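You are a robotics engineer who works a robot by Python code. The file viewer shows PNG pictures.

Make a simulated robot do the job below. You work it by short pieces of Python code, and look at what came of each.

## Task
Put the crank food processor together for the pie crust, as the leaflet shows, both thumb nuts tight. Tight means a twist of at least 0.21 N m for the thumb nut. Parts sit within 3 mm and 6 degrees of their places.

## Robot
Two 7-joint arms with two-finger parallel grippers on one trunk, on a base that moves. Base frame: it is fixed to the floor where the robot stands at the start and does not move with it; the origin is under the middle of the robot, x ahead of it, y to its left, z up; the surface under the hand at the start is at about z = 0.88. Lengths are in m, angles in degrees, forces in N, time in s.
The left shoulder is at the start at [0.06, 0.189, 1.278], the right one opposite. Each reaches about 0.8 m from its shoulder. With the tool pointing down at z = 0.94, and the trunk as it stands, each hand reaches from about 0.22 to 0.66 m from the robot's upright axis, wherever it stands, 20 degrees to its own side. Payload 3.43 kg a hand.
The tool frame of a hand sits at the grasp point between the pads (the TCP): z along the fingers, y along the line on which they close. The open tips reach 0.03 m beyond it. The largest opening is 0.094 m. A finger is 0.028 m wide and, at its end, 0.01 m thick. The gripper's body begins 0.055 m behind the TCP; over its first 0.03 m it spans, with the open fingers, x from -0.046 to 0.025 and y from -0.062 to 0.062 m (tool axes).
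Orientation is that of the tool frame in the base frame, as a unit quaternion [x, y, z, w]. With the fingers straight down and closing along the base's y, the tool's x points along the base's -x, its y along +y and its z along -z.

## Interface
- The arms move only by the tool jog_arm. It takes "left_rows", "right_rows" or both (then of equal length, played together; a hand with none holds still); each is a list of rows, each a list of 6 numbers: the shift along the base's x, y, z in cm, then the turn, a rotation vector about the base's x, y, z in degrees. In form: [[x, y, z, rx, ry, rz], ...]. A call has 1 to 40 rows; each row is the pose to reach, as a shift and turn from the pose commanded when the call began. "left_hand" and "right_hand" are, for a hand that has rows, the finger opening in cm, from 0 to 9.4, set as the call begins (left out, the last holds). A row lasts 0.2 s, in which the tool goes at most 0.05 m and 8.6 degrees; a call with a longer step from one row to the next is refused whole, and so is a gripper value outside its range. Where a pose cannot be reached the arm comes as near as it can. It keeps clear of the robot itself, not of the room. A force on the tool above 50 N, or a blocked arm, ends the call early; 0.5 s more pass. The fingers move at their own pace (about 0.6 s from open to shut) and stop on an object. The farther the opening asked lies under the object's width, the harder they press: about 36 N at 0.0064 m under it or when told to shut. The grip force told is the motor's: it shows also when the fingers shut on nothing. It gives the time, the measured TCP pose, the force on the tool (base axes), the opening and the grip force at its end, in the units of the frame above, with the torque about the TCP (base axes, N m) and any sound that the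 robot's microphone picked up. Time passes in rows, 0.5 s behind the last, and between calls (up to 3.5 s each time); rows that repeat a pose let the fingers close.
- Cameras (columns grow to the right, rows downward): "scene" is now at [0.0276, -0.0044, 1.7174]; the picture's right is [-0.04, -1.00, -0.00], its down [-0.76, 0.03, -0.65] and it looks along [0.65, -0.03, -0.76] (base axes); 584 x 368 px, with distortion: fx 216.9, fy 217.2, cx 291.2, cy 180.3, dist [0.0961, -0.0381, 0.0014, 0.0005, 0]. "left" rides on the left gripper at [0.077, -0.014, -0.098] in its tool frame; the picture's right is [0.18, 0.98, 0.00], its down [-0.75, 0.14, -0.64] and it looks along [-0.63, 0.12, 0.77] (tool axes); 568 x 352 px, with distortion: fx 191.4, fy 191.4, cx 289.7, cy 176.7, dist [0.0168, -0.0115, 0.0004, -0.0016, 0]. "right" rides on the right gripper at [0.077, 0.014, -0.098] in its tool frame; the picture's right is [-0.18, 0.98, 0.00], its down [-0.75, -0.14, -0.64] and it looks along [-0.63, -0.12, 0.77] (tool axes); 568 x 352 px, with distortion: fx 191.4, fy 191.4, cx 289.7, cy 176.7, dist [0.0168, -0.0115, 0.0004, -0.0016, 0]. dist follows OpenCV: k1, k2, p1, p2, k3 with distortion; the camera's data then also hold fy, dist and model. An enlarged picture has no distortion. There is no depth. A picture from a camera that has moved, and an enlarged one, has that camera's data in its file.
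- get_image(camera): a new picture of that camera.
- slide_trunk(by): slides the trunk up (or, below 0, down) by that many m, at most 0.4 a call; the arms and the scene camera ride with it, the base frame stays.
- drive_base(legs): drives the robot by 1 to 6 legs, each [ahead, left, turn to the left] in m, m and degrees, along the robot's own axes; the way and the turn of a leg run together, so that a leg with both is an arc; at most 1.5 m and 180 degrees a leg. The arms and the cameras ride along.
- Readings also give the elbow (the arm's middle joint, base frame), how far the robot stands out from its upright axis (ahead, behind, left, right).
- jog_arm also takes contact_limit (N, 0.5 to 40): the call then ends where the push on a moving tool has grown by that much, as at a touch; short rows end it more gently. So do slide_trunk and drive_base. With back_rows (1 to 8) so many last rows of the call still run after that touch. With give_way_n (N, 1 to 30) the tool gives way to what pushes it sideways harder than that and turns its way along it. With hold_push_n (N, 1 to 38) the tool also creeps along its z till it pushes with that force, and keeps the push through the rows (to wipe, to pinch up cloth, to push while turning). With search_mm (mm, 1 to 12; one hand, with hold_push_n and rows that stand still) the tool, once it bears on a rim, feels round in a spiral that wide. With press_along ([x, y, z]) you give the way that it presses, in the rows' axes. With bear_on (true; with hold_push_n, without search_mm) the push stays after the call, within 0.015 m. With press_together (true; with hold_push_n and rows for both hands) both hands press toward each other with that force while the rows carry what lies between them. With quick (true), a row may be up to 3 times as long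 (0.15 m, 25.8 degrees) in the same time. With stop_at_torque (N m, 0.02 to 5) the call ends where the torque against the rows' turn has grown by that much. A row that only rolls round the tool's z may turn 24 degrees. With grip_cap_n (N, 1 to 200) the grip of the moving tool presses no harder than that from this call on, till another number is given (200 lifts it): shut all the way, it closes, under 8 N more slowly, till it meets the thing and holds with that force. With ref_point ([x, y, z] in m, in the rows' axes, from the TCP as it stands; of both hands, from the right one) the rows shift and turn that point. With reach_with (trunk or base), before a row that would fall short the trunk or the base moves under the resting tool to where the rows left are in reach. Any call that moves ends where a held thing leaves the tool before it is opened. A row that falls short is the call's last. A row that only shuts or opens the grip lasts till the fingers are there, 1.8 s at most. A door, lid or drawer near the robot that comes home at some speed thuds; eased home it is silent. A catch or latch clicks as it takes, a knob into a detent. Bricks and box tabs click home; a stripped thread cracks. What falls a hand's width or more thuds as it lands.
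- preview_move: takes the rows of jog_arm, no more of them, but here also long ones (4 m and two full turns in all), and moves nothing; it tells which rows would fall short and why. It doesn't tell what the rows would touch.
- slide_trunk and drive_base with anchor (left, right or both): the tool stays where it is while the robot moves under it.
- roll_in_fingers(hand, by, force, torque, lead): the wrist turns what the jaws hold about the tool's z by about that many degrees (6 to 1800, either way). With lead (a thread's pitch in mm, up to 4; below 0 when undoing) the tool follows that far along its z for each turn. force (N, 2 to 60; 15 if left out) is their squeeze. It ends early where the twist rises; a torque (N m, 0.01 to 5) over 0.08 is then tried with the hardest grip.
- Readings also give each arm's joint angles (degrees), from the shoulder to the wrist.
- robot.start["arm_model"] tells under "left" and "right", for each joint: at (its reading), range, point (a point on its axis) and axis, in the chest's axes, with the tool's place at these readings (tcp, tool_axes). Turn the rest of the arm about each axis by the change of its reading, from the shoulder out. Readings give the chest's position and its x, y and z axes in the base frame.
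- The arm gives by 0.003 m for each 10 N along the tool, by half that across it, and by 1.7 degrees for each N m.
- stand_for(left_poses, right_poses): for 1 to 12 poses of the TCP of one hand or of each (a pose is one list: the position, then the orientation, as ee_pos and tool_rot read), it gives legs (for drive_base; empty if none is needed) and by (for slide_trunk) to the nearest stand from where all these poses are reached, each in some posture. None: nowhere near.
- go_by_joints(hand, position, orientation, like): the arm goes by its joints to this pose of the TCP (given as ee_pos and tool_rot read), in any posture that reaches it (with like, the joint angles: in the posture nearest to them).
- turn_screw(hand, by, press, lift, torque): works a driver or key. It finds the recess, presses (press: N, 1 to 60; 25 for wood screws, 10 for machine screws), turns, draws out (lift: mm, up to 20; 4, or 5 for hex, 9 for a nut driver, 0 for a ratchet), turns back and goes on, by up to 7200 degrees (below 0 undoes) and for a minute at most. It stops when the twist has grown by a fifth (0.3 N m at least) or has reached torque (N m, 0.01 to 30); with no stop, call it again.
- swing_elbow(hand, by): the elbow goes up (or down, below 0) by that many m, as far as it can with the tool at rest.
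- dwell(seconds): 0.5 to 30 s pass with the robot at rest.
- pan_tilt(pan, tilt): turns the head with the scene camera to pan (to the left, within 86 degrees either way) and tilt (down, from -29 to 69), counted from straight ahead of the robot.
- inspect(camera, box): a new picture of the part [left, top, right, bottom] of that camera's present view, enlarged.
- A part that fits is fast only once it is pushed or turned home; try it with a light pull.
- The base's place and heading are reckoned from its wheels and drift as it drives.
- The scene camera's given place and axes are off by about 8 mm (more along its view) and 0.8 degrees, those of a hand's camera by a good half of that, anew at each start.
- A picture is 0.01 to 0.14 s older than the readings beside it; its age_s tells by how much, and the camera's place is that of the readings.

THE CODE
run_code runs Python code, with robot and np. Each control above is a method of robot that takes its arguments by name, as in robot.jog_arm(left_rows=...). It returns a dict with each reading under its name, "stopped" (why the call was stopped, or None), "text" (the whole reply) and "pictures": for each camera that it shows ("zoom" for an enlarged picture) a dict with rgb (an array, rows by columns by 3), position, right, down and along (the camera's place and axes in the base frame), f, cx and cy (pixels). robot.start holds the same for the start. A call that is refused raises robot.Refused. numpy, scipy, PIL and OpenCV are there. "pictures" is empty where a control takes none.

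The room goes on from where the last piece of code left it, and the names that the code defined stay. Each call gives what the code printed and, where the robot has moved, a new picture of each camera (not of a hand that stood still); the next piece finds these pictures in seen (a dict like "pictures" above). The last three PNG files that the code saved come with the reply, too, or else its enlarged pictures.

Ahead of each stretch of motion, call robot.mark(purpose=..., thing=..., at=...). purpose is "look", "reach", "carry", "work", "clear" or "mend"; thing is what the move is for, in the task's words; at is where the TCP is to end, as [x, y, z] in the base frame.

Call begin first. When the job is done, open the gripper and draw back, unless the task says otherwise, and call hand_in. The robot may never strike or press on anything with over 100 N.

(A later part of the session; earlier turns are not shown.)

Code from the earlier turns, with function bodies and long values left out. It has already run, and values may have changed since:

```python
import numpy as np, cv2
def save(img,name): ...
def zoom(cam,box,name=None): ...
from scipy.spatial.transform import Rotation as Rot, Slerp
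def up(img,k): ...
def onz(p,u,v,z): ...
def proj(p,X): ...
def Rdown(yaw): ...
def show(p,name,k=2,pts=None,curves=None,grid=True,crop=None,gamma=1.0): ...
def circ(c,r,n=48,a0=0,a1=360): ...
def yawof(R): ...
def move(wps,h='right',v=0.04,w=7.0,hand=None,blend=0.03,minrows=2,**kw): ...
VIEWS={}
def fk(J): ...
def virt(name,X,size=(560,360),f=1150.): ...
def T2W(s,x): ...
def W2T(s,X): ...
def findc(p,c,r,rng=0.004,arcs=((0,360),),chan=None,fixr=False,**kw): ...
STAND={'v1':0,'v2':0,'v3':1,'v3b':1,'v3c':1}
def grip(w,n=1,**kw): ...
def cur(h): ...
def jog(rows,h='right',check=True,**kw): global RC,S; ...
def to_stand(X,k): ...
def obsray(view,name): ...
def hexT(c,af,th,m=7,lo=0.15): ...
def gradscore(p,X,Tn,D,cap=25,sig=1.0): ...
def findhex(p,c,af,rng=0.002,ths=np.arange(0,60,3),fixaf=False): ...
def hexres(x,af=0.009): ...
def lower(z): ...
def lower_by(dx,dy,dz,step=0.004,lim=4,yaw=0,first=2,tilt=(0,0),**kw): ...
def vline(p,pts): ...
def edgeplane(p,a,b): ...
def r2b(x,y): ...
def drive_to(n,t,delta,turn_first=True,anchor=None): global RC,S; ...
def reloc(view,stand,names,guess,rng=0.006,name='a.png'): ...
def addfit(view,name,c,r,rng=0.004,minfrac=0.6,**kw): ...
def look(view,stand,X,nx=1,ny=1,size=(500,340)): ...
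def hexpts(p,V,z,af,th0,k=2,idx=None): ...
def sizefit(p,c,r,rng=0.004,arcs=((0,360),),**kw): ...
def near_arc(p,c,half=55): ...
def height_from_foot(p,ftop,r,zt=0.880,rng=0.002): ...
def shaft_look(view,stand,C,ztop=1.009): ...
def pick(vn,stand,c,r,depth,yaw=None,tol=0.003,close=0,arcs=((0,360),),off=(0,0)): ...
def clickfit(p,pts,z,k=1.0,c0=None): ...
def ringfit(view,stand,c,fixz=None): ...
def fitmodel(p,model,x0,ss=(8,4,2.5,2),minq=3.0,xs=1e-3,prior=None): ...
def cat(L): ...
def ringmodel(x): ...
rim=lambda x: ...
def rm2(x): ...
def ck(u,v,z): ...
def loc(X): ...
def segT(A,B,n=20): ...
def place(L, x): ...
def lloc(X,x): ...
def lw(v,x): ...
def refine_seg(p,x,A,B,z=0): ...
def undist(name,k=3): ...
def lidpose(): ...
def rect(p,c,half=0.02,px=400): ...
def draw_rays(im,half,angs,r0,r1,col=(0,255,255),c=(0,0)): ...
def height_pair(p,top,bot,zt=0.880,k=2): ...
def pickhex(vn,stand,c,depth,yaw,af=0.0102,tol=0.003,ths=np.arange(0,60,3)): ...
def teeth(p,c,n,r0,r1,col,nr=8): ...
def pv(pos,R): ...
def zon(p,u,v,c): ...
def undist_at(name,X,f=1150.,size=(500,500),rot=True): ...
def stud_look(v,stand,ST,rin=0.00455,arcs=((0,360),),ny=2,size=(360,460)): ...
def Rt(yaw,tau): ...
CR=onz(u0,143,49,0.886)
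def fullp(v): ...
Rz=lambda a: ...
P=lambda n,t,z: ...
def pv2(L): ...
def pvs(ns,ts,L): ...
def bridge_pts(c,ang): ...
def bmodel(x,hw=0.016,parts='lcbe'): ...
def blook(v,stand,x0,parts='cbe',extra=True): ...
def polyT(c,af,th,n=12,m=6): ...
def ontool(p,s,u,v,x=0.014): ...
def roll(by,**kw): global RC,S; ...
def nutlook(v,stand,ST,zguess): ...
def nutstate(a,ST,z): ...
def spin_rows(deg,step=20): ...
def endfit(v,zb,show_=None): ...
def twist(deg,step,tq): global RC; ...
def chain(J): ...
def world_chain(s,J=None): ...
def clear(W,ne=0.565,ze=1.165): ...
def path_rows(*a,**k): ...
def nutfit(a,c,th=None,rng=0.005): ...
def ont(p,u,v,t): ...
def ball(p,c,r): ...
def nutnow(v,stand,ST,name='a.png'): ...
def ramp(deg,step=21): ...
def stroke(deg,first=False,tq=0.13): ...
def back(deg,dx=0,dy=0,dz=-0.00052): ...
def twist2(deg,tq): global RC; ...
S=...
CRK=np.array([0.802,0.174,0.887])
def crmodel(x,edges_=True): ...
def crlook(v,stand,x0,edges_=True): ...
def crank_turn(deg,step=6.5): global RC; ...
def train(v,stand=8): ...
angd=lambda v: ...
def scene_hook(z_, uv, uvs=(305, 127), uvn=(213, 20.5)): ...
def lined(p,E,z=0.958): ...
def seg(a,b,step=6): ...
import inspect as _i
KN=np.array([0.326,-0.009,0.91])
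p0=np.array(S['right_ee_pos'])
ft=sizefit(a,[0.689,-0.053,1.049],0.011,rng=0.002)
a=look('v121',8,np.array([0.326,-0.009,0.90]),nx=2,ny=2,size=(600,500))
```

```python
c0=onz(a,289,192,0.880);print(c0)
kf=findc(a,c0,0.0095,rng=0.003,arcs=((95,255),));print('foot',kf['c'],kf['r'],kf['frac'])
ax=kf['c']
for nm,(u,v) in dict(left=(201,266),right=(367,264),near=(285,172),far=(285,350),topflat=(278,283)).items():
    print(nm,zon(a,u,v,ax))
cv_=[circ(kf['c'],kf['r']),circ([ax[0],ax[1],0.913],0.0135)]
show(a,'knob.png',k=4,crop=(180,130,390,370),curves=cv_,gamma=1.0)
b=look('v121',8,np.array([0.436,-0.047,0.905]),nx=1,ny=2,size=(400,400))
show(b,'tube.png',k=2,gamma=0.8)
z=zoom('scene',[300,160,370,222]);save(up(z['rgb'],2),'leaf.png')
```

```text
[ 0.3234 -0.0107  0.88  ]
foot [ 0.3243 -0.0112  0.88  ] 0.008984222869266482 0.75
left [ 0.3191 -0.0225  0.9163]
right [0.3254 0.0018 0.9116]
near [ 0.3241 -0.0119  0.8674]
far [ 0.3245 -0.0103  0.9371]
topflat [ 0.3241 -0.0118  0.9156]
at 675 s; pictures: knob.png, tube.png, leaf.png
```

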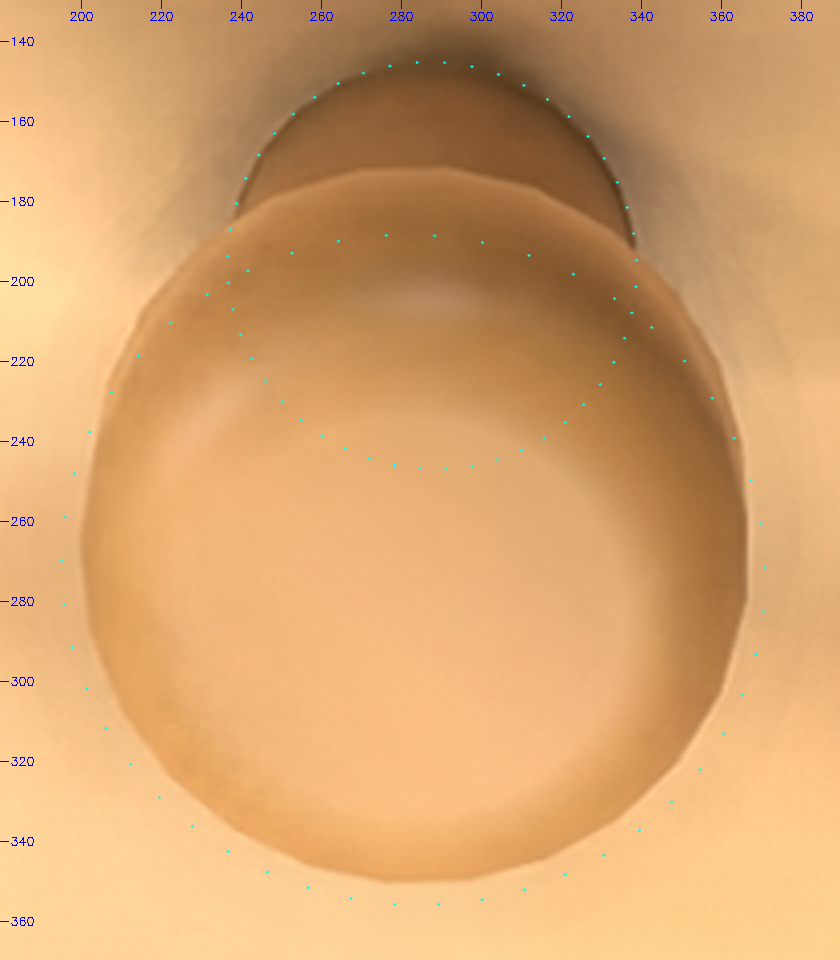

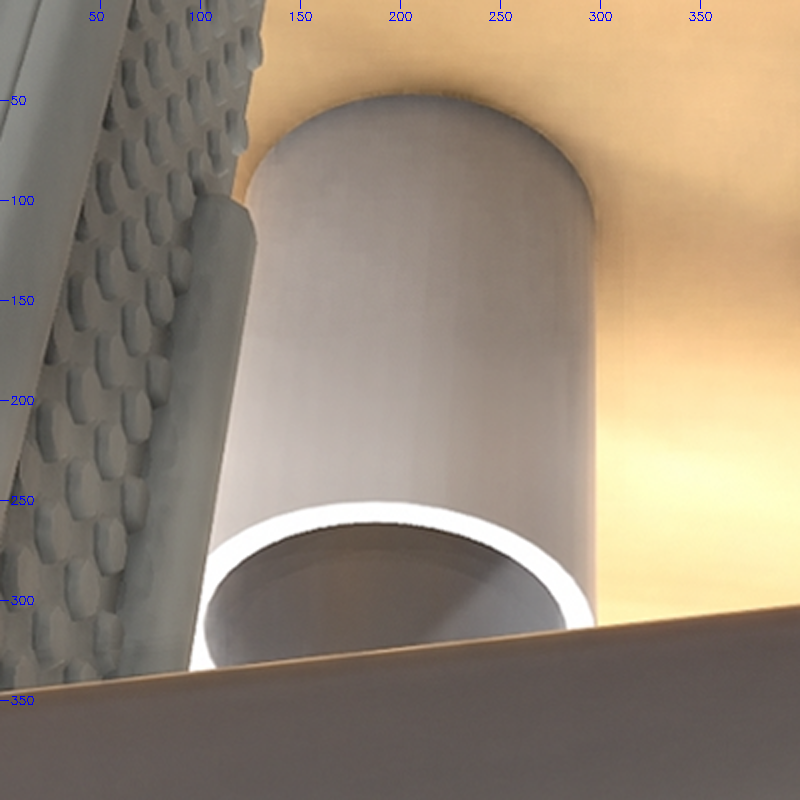

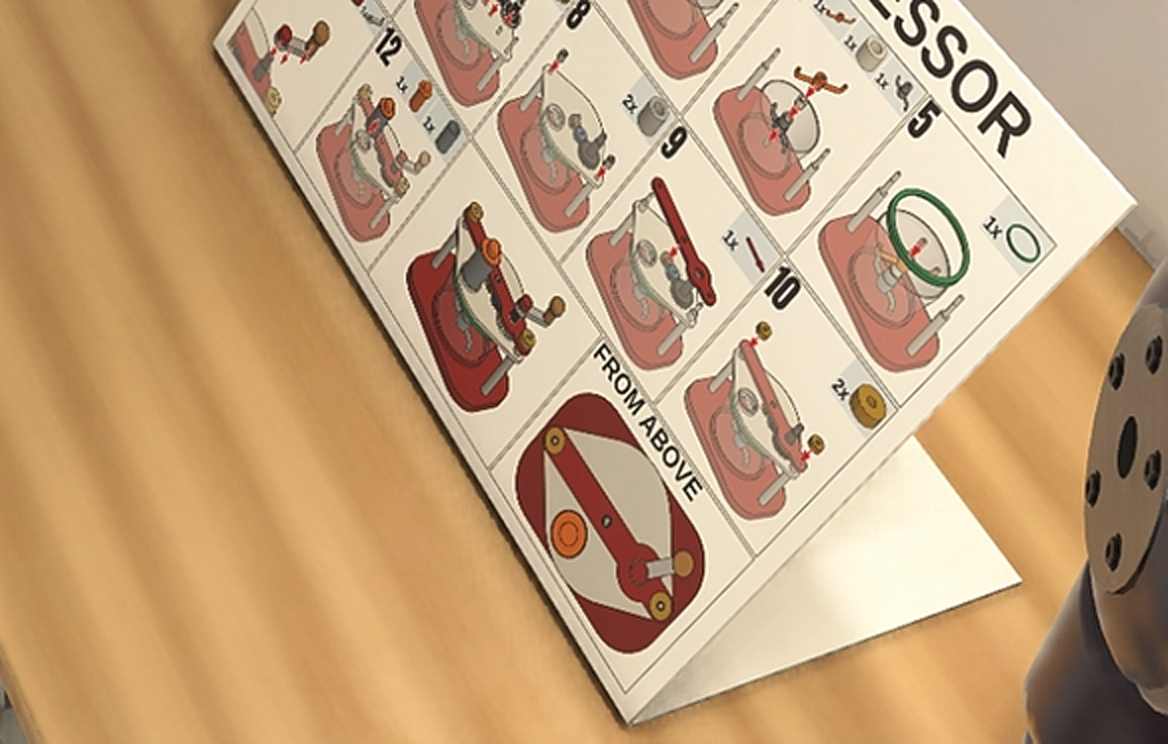

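```python
ax=kf['c'][:2]
# for each height the largest radius that keeps inside the head's outline
sil=np.array([(201,266),(203,240),(207,226),(216,206),(231,190),(250,178),(270,172),(292,172),(314,177),(333,188),(349,202),(360,222),(366,250),(366,280),(360,302),(349,320),(334,334),(316,344),(297,349),(276,350),(256,346),(238,337),(222,324),(209,304),(203,286)],np.float32)
for z in np.arange(0.898,0.924,0.002):
    lo=0
    for r in np.arange(0.002,0.016,0.0001):
        q=proj(a,circ([ax[0],ax[1],z],r))
        if min(cv2.pointPolygonTest(sil,(float(u),float(v)),True) for u,v in q)>-1.5: lo=r
    print(round(z,3),round(lo,4))
tf=findc(b,[0.436,-0.047,0.88],0.021,rng=0.008,arcs=((110,230),));print('tube foot',tf['c'],tf['r'],tf['frac'])
for z in (0.93,0.935,0.94):
    c=onz(b,192,315,z);t2=findc(b,c,0.018,rng=0.003,arcs=((110,250),));print(z,t2['c'],t2['r'],t2['frac'])
```

```text
0.898 0.0109
0.9 0.0115
0.902 0.0122
0.904 0.0129
0.906 0.0131
0.908 0.013
0.91 0.0129
0.912 0.0127
0.914 0.0121
0.916 0.0111
0.918 0.01
0.92 0.009
0.922 0.008
0.924 0.007
tube foot [ 0.4331 -0.0456  0.88  ] 0.020830379200387196 0.9333333333333333
0.93 [ 0.4458 -0.0493  0.93  ] 0.019289595080037462 1.0
0.935 [ 0.4394 -0.0474  0.935 ] 0.018651073111548403 1.0
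0.94 [ 0.433  -0.0456  0.94  ] 0.018012754097930683 1.0
at 675 s; pictures: none, as the robot has not moved
```

```python
KF=kf['c'].copy()
robot.mark(purpose='reach',thing='knob',at=[float(KF[0]),float(KF[1]),0.926])
move([([KF[0],KF[1],0.956],None),([KF[0],KF[1],0.926],None)],v=0.018,blend=0.008,hand=4.0)
a=look('v122',8,KF+[0,0,0.015])
k2=findc(a,KF,0.009,rng=0.003,arcs=((105,245),),fixr=True);e=W2T(S,k2['c']);print('before',k2['c'],k2['frac'],e)
if np.abs(e[:2]).max()<0.0025 and k2['frac']>0.6:
    grip(0)
    a=look('v123',8,KF+[0,0,0.015])
    k2=findc(a,k2['c'],0.009,rng=0.003,arcs=((105,245),),fixr=True);e=W2T(S,k2['c']);print('held',k2['c'],k2['frac'],e)
show(a,'knob.png',k=2,curves=[circ(k2['c'],0.009),circ(k2['c']+[0,0,0.028],0.013)],gamma=1.0)
```

```text
t 676.0 stop: None | pos [0.3239, -0.0141, 0.9255] yaw -0.11 z [-0.002  0.   ] F [1.2, 0.2, -1.0] T [-0.01, 0.0, 0.0] w 0.0396 g 0.1 J [14.9, 39.0, 74.5, 93.0, -0.2, -26.5, 37.4] chest z 1.3613
before [ 0.3237 -0.0132  0.88  ] 0.6857142857142857 [0.0001 0.0009 0.0455]
t 676.5 stop: None | pos [0.3236, -0.0135, 0.9256] yaw 0.34 z [-0.002 -0.   ] F [-0.4, -0.3, 0.6] T [-0.01, -0.02, 0.01] w 0.0243 g 35.9 J [14.8, 39.2, 74.5, 92.8, -0.2, -26.5, 37.0] chest z 1.3612
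held [ 0.3237 -0.0132  0.88  ] 1.0 [-0.0002  0.0003  0.0456]
at 677 s; pictures: scene, right, knob.png
```

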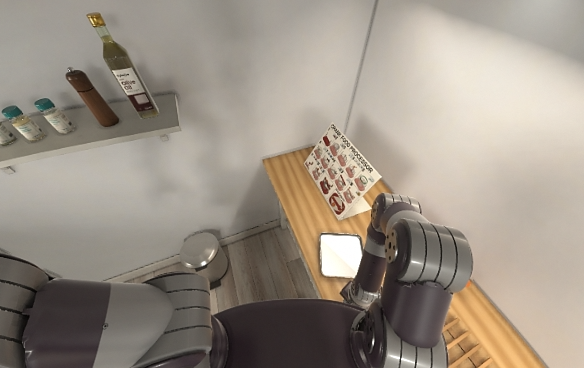

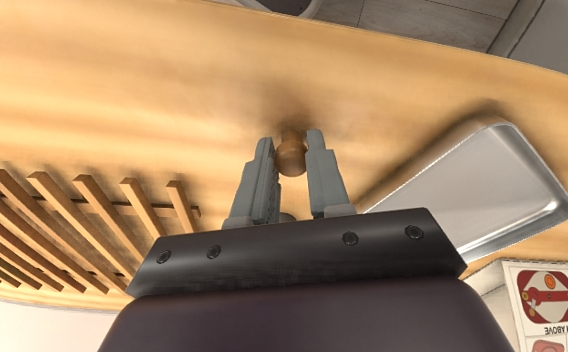

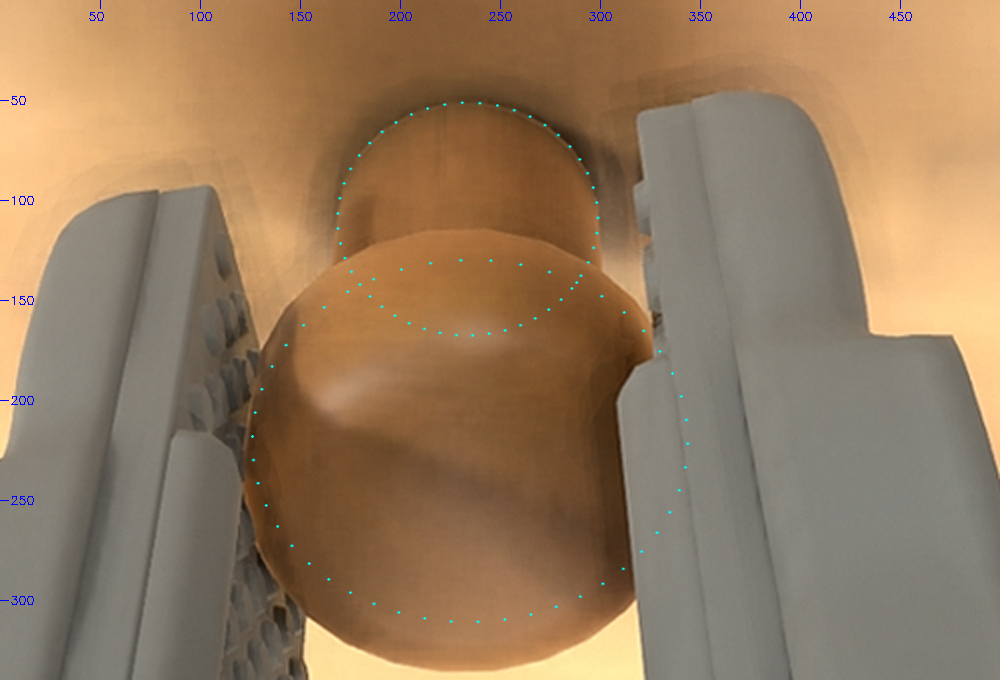

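```python
HP=W2T(S,k2['c']);PIN=np.array([0.7317,-0.090,1.054])
robot.mark(purpose='carry',thing='knob',at=[0.7317,-0.090,1.080])
p0=np.array(S['right_ee_pos'])
tg=PIN+[0,0,0.030]-Rdown(0).apply(HP)
move([([p0[0],p0[1],1.00],None),([0.45,-0.04,1.06],None),([0.60,-0.068,tg[2]],None),(tg,Rdown(0))],v=0.042,blend=0.04)
a=look('v124',8,PIN+[0,0,0.005],nx=1,ny=2,size=(500,500))
cc=T2W(S,HP);kq=findc(a,cc,0.009,rng=0.002,arcs=((105,245),),fixr=True);print('knob foot',kq['c'],kq['frac'],W2T(S,kq['c']))
show(a,'knobpin.png',k=2,curves=[circ(PIN,0.004),circ(kq['c'],0.009)],gamma=1.0)
```

```text
t 680.0 stop: None | pos [0.7342, -0.0901, 1.1321] yaw 0.00 z [-0.002  0.004] F [0.2, 0.1, -0.6] T [-0.02, -0.01, -0.02] w 0.0243 g 36.8 J [51.0, 56.6, 9.6, 63.7, 0.2, 50.0, 0.9] chest z 1.3651
knob foot [ 0.7343 -0.0897  1.0865] 1.0 [-0.0002  0.0002  0.0456]
at 680 s; pictures: scene, right, knobpin.png
```

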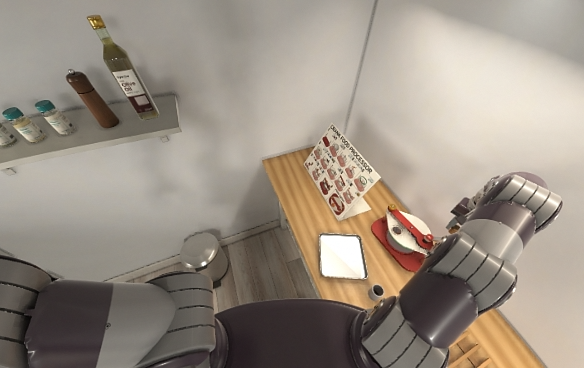

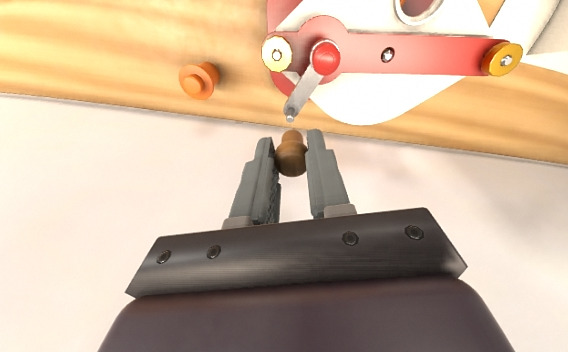

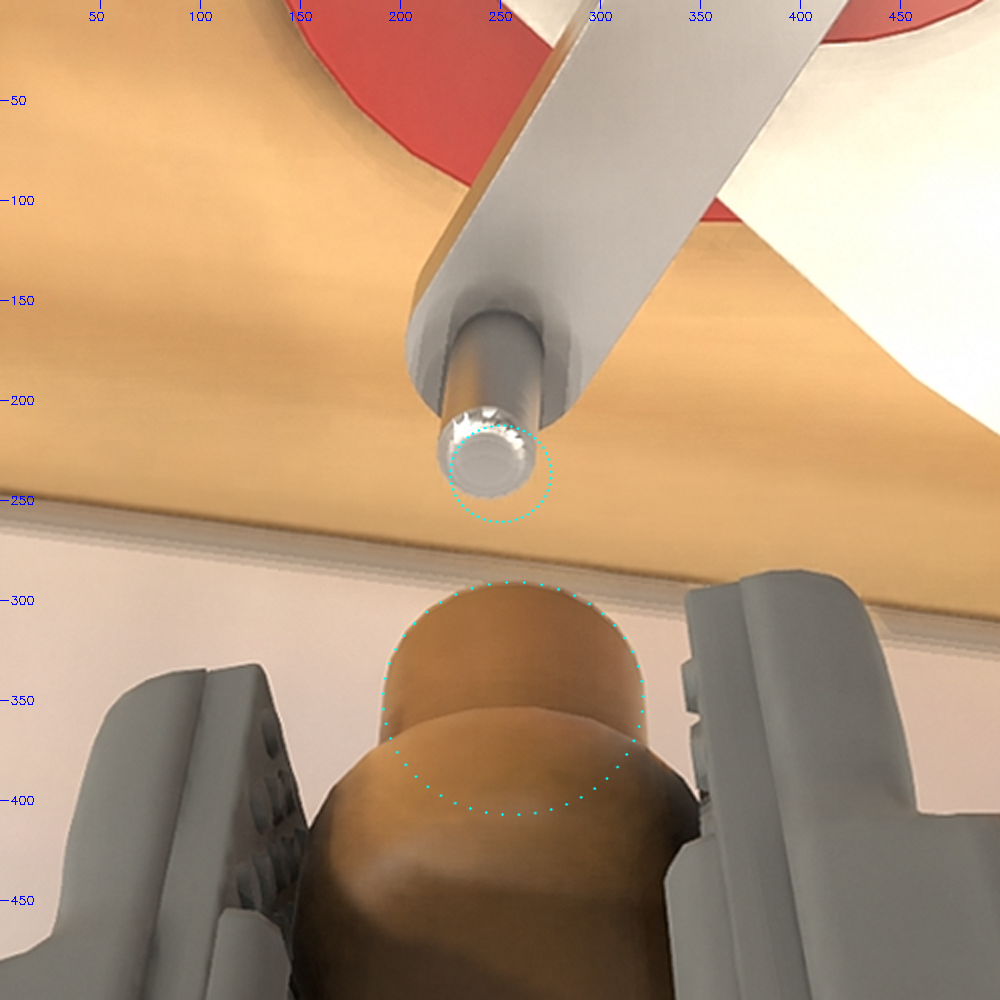

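```python
b=look('v124',8,np.array([0.689,-0.053,1.04]),nx=1,ny=1,size=(500,340))
ct=findc(b,[0.689,-0.053,1.049],0.011,rng=0.004);print('cap',ct['c'],ct['r'],ct['frac'])
hb=findc(b,[0.689,-0.053,1.039],0.0125,rng=0.004,arcs=((60,250),));print('hub',hb['c'],hb['r'],hb['frac'])
for z in (1.051,1.053,1.055):
    pt=findc(a,onz(a,243,226,z),0.004,rng=0.001);print(z,'pin top',pt['c'],pt['r'],pt['frac'],np.linalg.norm((pt['c']-ct['c'])[:2]))
for z in (1.032,1.034,1.036):
    pf=findc(a,onz(a,249,177,z),0.004,rng=0.001,arcs=((110,250),),fixr=True);print(z,'pin foot',pf['c'],pf['frac'],np.linalg.norm((pf['c']-ct['c'])[:2]))
pt=findc(a,onz(a,243,226,1.053),0.004,rng=0.001)
show(a,'knobpin.png',k=6,crop=(190,130,320,270),curves=[circ(pt['c'],pt['r']),circ(pf['c'],0.004)],gamma=1.3)
show(b,'capv.png',k=2,curves=[circ(ct['c'],ct['r']),circ(hb['c'],hb['r'])],gamma=1.3)
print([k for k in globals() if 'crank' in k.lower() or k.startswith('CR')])
```

```text
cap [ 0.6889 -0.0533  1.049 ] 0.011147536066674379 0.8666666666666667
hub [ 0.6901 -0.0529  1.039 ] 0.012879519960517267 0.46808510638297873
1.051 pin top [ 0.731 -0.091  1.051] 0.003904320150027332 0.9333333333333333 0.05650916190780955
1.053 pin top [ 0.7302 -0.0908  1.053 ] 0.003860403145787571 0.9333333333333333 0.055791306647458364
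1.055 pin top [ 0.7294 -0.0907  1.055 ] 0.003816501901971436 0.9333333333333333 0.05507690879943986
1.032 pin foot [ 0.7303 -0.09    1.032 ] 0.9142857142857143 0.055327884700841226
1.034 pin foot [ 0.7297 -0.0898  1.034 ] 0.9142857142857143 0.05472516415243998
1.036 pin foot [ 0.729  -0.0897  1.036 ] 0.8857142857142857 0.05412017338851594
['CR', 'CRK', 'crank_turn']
at 680 s; pictures: knobpin.png, capv.png
```

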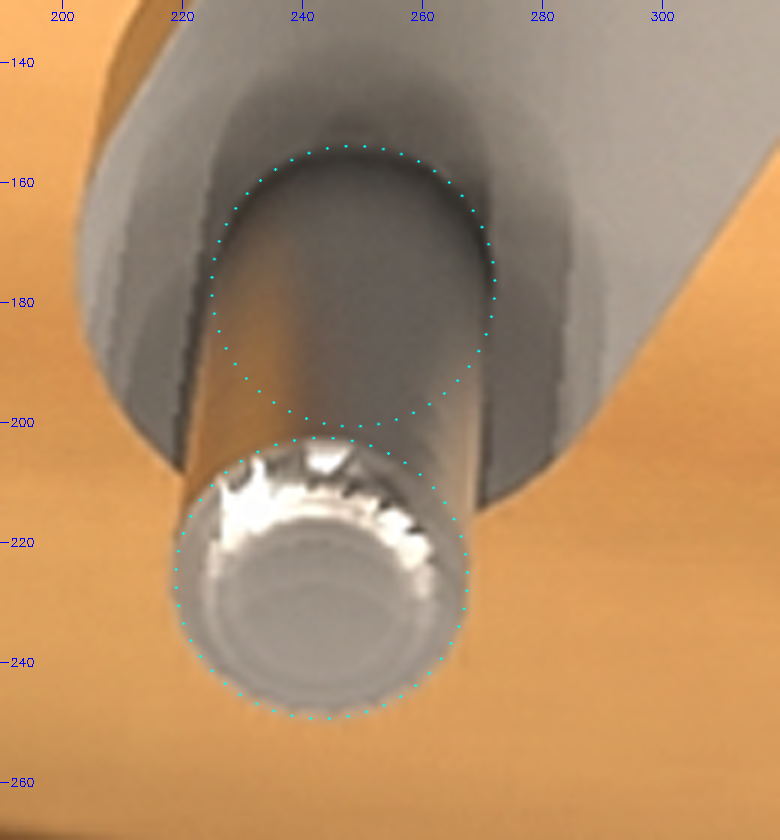

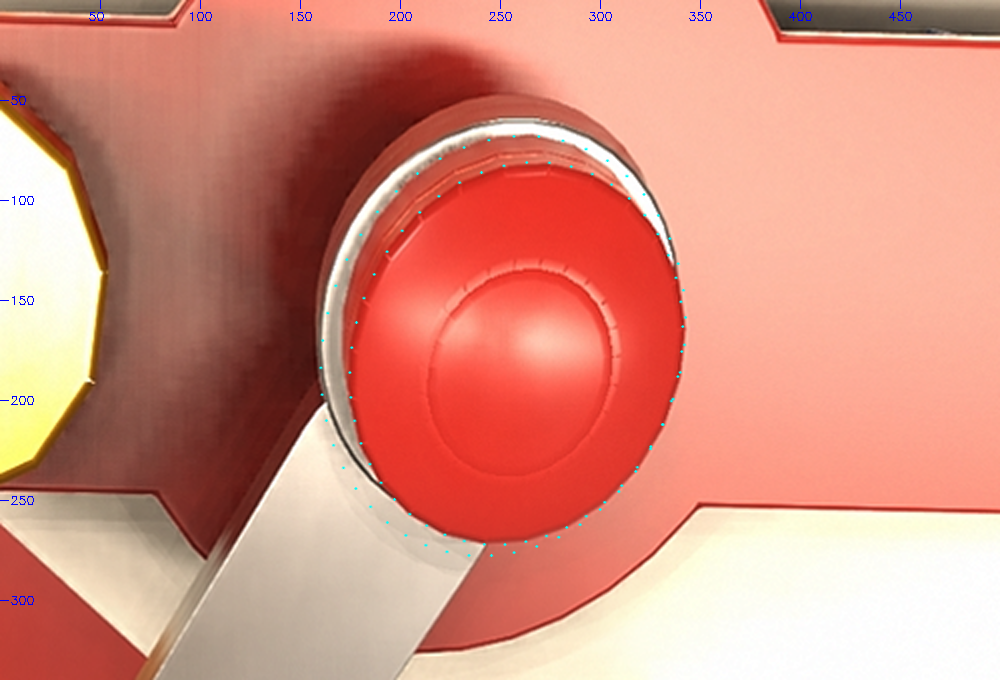

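```python
lower_by(-0.0033,-0.0011,0.059,step=0.004,lim=4)
print('knob foot',T2W(S,HP))
a=look('v125',8,T2W(S,HP)+[0,0,0.008],nx=1,ny=1,size=(500,340))
cc=T2W(S,HP);kq=findc(a,cc,0.009,rng=0.002,arcs=((105,245),),fixr=True);print('knob foot',kq['c'],kq['frac'],W2T(S,kq['c']))
show(a,'knobon.png',k=2,curves=[circ(kq['c'],0.009)],gamma=1.0)
```

```text
t 683.2 stop: stopped in row 14 (right hand): the force on the tool changed by as much as was asked; the commanded pose now lies on the row's line, as far along as the tool got | pos [0.7308, -0.092, 1.084] yaw 0.00 z [-0.002  0.004] F [0.1, -0.2, 0.3] T [0.0, 0.03, -0.01] w 0.0243 g 35.9 J [51.2, 61.5, 11.2, 61.6, 0.2, 45.7, 0.7] chest z 1.365
   >> stopped in row 14 (right hand): the force on the tool changed by as much as was asked; the commanded pose now lies on the row's line, as far along as the tool got
sank 0.0481
knob foot [ 0.7309 -0.0915  1.0384]
knob foot [ 0.7308 -0.0915  1.0384] 0.9714285714285714 [-0.0001  0.0003  0.0456]
at 683 s; pictures: scene, right, knobon.png
```

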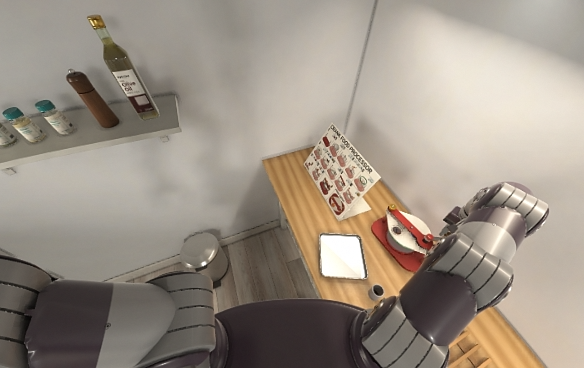

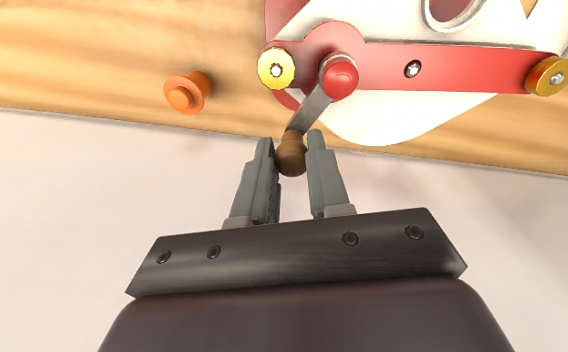

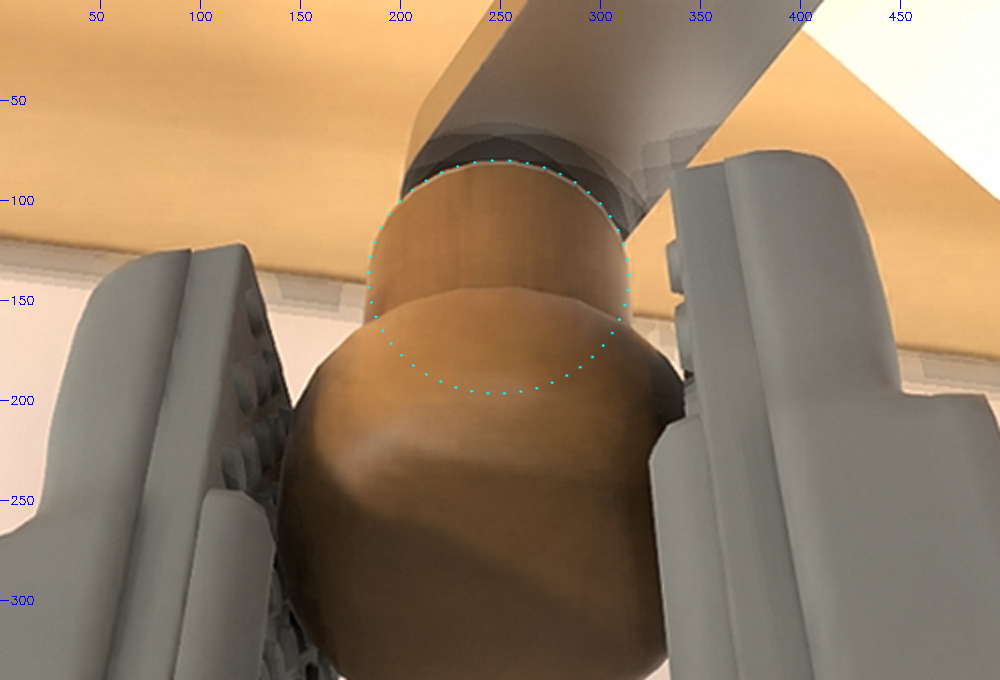

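```python
print(CR);print(CRK)
b=look('v125',8,np.array([0.708,-0.070,1.035]),nx=2,ny=2,size=(560,560))
ct=findc(b,[0.689,-0.053,1.049],0.011,rng=0.004);print('cap',ct['c'],ct['r'],ct['frac'])
show(b,'crankv.png',k=2,curves=[circ(ct['c'],ct['r'])],gamma=0.9)
b0=virt('v124',np.array([0.708,-0.070,1.035]),size=(560,560));show(b0,'crankv0.png',k=2,gamma=1.2)
```

```text
[0.8029 0.1649 0.886 ]
[0.802 0.174 0.887]
cap [ 0.6905 -0.0533  1.049 ] 0.01097213958017693 0.5222222222222223
at 683 s; pictures: crankv.png, crankv0.png
```

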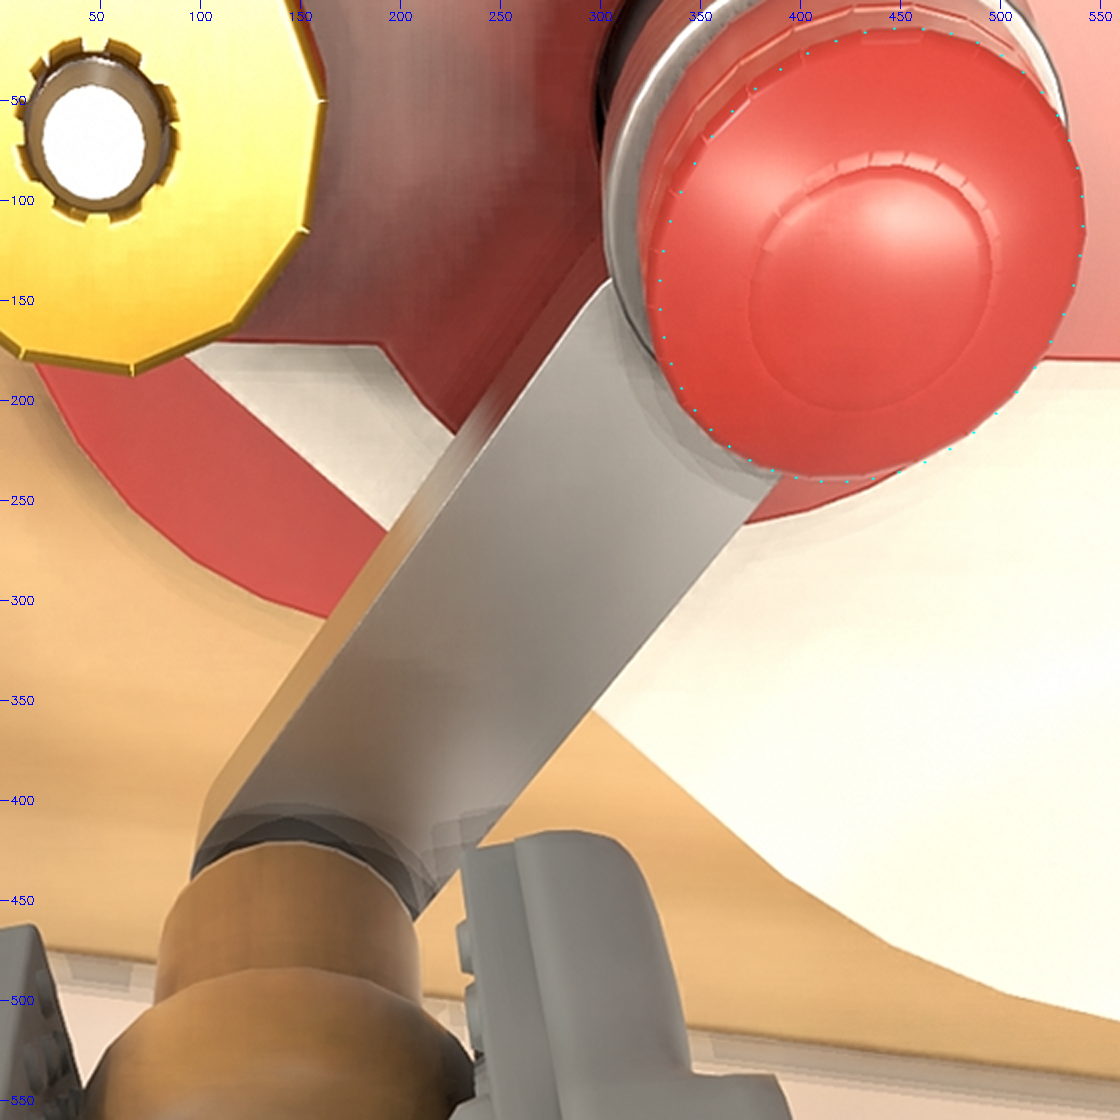

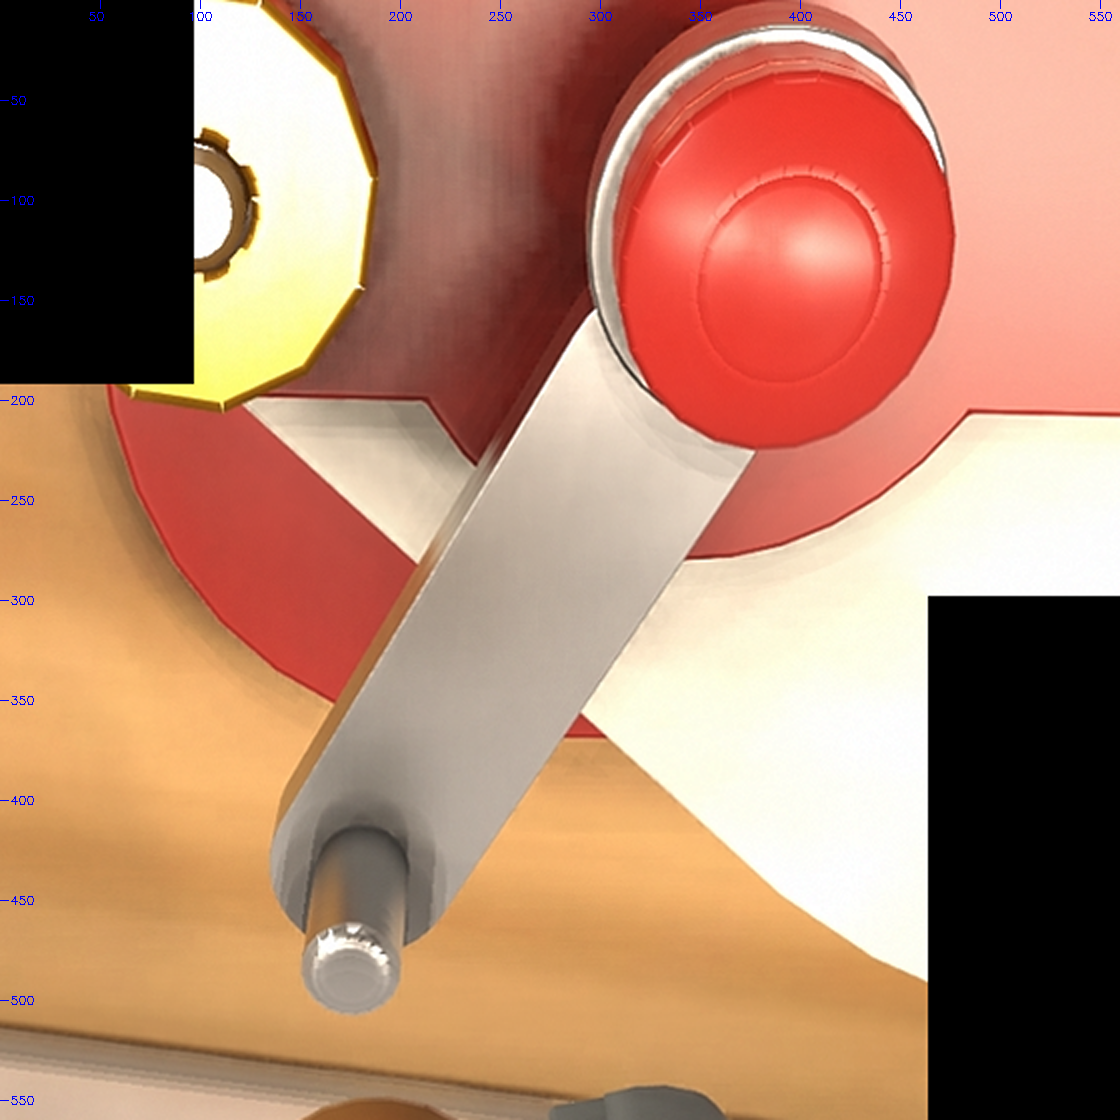

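```python
def line_fit(p,pa,pb,s=3):
    pa=np.array(pa,float);pb=np.array(pb,float);g=cv2.GaussianBlur(p['rgb'].astype(np.float32),(0,0),0.8)
    from scipy.ndimage import map_coordinates as mc
    d=(pb-pa)/np.linalg.norm(pb-pa);n=np.array([-d[1],d[0]]);pts=[]
    for t in np.linspace(0,1,25):
        q=pa+t*(pb-pa);ss=np.arange(-s,s+.01,0.1);xy=q+ss[:,None]*n
        v=np.stack([mc(g[...,c],[xy[:,1],xy[:,0]],order=3) for c in range(3)],1);gr=np.linalg.norm(np.gradient(v,axis=0),axis=1);pts.append(xy[gr.argmax()])
    pts=np.array(pts);vx,vy,x0,y0=cv2.fitLine(pts.astype(np.float32),cv2.DIST_HUBER,0,0.01,0.01).ravel()
    c=np.array([x0,y0]);dd=np.array([vx,vy]);return [c+dd*((x-c)@dd) for x in (pa,pb)]
L={}
L['b0']=(line_fit(b0,(226,283),(165,373)),line_fit(b0,(335,292),(240,425)))
L['b']=(line_fit(b,(218,261),(125,392)),line_fit(b,(360,275),(250,410)))
print(L)
for z in (1.031,1.033,1.035,1.037,1.039):
    out=[]
    for k,p in (('b0',b0),('b',b)):
        l=[onz(p,*q,z)[:2] for q in L[k][0]];r=[onz(p,*q,z)[:2] for q in L[k][1]]
        d=(l[1]-l[0])/np.linalg.norm(l[1]-l[0]);d2=(r[1]-r[0])/np.linalg.norm(r[1]-r[0]);dm=(d+d2)/2;n=np.array([-dm[1],dm[0]])
        K=np.array([0.7308,-0.0915]);ll=l[0]+d*((K-l[0])@d);rr=r[0]+d2*((K-r[0])@d2)
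        out.append((round(np.degrees(np.arctan2(d[1],d[0])),2),round(np.degrees(np.arctan2(d2[1],d2[0])),2),round((rr-ll)@n,5),round(((rr+ll)/2-K)@n,5)))
    print(z,out)
```

```text
{'b0': ([array([223.4841, 281.3035]), array([162.6994, 371.4487])], [array([333.875 , 291.2328]), array([241.8089, 426.2336])]), 'b': ([array([216.8262, 260.1475]), array([122.4233, 390.1286])], [array([360.1372, 275.1133]), array([249.2381, 409.3707])])}
1.031 [(np.float64(-45.54), np.float64(-43.29), np.float64(0.01677), np.float64(0.00073)), (np.float64(-45.22), np.float64(-45.79), np.float64(0.01601), np.float64(-8e-05))]
1.033 [(np.float64(-45.54), np.float64(-43.29), np.float64(0.01663), np.float64(0.0003)), (np.float64(-45.22), np.float64(-45.79), np.float64(0.01579), np.float64(-0.00069))]
1.035 [(np.float64(-45.54), np.float64(-43.29), np.float64(0.01648), np.float64(-0.00012)), (np.float64(-45.22), np.float64(-45.79), np.float64(0.01557), np.float64(-0.0013))]
1.037 [(np.float64(-45.54), np.float64(-43.29), np.float64(0.01634), np.float64(-0.00054)), (np.float64(-45.22), np.float64(-45.79), np.float64(0.01535), np.float64(-0.00191))]
1.039 [(np.float64(-45.54), np.float64(-43.29), np.float64(0.01619), np.float64(-0.00096)), (np.float64(-45.22), np.float64(-45.79), np.float64(0.01513), np.float64(-0.00253))]
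at 683 s; pictures: none, as the robot has not moved
```

```python
for k in list(VIEWS.keys())[-26:]:
    s=VIEWS[k]['S'];print(k,STAND.get(k),s['clock'],s['right_ee_pos'],round(yawof(Rot.from_quat(s['right_tool_rot'])),1),s['right_width'],len(VIEWS[k]['tiles']))
```

```text
v101 7 543.6 [0.7196, 0.0978, 1.053] -27.0 0.0264 1
v102 7 593.5 [0.7184, 0.0994, 1.0472] 15.6 0.0261 1
v103 7 599.1 [0.718, 0.0983, 1.0482] -29.2 0.0261 1
v104 7 608.4 [0.7186, 0.0984, 1.0474] 31.5 0.0261 3
v105 7 625.6 [0.8237, 0.1603, 0.9517] -35.7 0.0301 3
v106 7 626.9 [0.8242, 0.1571, 0.9101] -35.7 0.0301 3
v107 7 627.5 [0.824, 0.1569, 0.9101] -35.7 0.0148 3
v108 8 642.2 [0.7263, -0.0308, 1.1043] -49.5 0.0148 9
v109 8 644.9 [0.6946, -0.0818, 1.0866] -78.6 0.0148 5
v110 8 647.6 [0.6931, -0.0786, 1.0621] -78.6 0.0148 2
v111 8 649.5 [0.7092, -0.0708, 1.0623] -40.9 0.0148 4
v112 8 651.4 [0.7161, -0.0594, 1.0622] -12.9 0.0148 5
v113 8 653.6 [0.7013, -0.0783, 1.0624] -61.8 0.0148 2
v114 8 658.1 [0.7089, -0.0709, 1.0627] -41.1 0.0148 2
v115 8 659.3 [0.7086, -0.0696, 1.099] -41.1 0.0298 3
v116 8 662.0 [0.5801, -0.1329, 0.9553] -0.1 0.0378 1
v117a 8 663.3 [0.5834, -0.1325, 0.9124] -0.1 0.0378 1
v117b 8 663.8 [0.5832, -0.1326, 0.9123] -0.1 0.0209 1
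v118 8 666.5 [0.6893, -0.0525, 1.1192] -0.1 0.0209 2
v119 8 669.8 [0.6893, -0.0532, 1.0715] -0.1 0.0209 1
v120 8 671.3 [0.6889, -0.0558, 1.1175] -0.1 0.0458 1
v121 8 674.5 [0.3292, -0.0054, 0.9843] -0.1 0.0498 6
v122 8 676.0 [0.3239, -0.0141, 0.9255] -0.1 0.0396 1
v123 8 676.5 [0.3236, -0.0135, 0.9256] 0.3 0.0243 1
v124 8 680.0 [0.7342, -0.0901, 1.1321] 0.0 0.0243 3
v125 8 683.2 [0.7308, -0.092, 1.084] 0.0 0.0243 5
at 683 s; pictures: none, as the robot has not moved
```

```python
q5=virt('v105',np.array([0.822,0.158,0.888]),size=(620,520));show(q5,'c105.png',k=2,gamma=1.2)
q6=virt('v106',np.array([0.822,0.158,0.888]),size=(620,560));show(q6,'c106.png',k=2,gamma=1.2)
q15=virt('v115',np.array([0.708,-0.070,1.04]),size=(620,520));show(q15,'c115.png',k=2,gamma=1.2)
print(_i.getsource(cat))
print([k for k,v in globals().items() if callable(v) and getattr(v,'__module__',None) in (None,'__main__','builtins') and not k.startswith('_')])
```

```text
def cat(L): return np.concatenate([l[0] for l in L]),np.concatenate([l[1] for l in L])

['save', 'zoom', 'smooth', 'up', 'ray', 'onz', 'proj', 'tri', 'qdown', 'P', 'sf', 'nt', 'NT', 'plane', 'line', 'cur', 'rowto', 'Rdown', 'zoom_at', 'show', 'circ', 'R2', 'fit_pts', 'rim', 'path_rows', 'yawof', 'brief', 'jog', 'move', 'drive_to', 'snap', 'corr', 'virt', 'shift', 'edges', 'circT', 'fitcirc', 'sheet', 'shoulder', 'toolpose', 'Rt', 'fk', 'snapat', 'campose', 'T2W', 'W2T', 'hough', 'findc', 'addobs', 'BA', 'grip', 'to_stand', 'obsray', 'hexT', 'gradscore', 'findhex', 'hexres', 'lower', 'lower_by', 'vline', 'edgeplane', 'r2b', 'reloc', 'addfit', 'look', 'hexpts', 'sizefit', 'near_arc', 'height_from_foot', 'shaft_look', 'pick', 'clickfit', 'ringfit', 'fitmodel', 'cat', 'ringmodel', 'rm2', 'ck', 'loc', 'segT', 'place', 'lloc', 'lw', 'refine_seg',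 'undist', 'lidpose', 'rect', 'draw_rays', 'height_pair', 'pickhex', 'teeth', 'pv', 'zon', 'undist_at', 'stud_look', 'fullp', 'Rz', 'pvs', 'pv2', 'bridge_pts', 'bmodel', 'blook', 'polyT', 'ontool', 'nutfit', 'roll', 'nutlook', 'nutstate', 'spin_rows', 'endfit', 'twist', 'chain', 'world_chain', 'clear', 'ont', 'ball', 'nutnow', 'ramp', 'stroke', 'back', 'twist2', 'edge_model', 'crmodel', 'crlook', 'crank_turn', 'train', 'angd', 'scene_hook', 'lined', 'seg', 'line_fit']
at 683 s; pictures: c105.png, c106.png, c115.png
```

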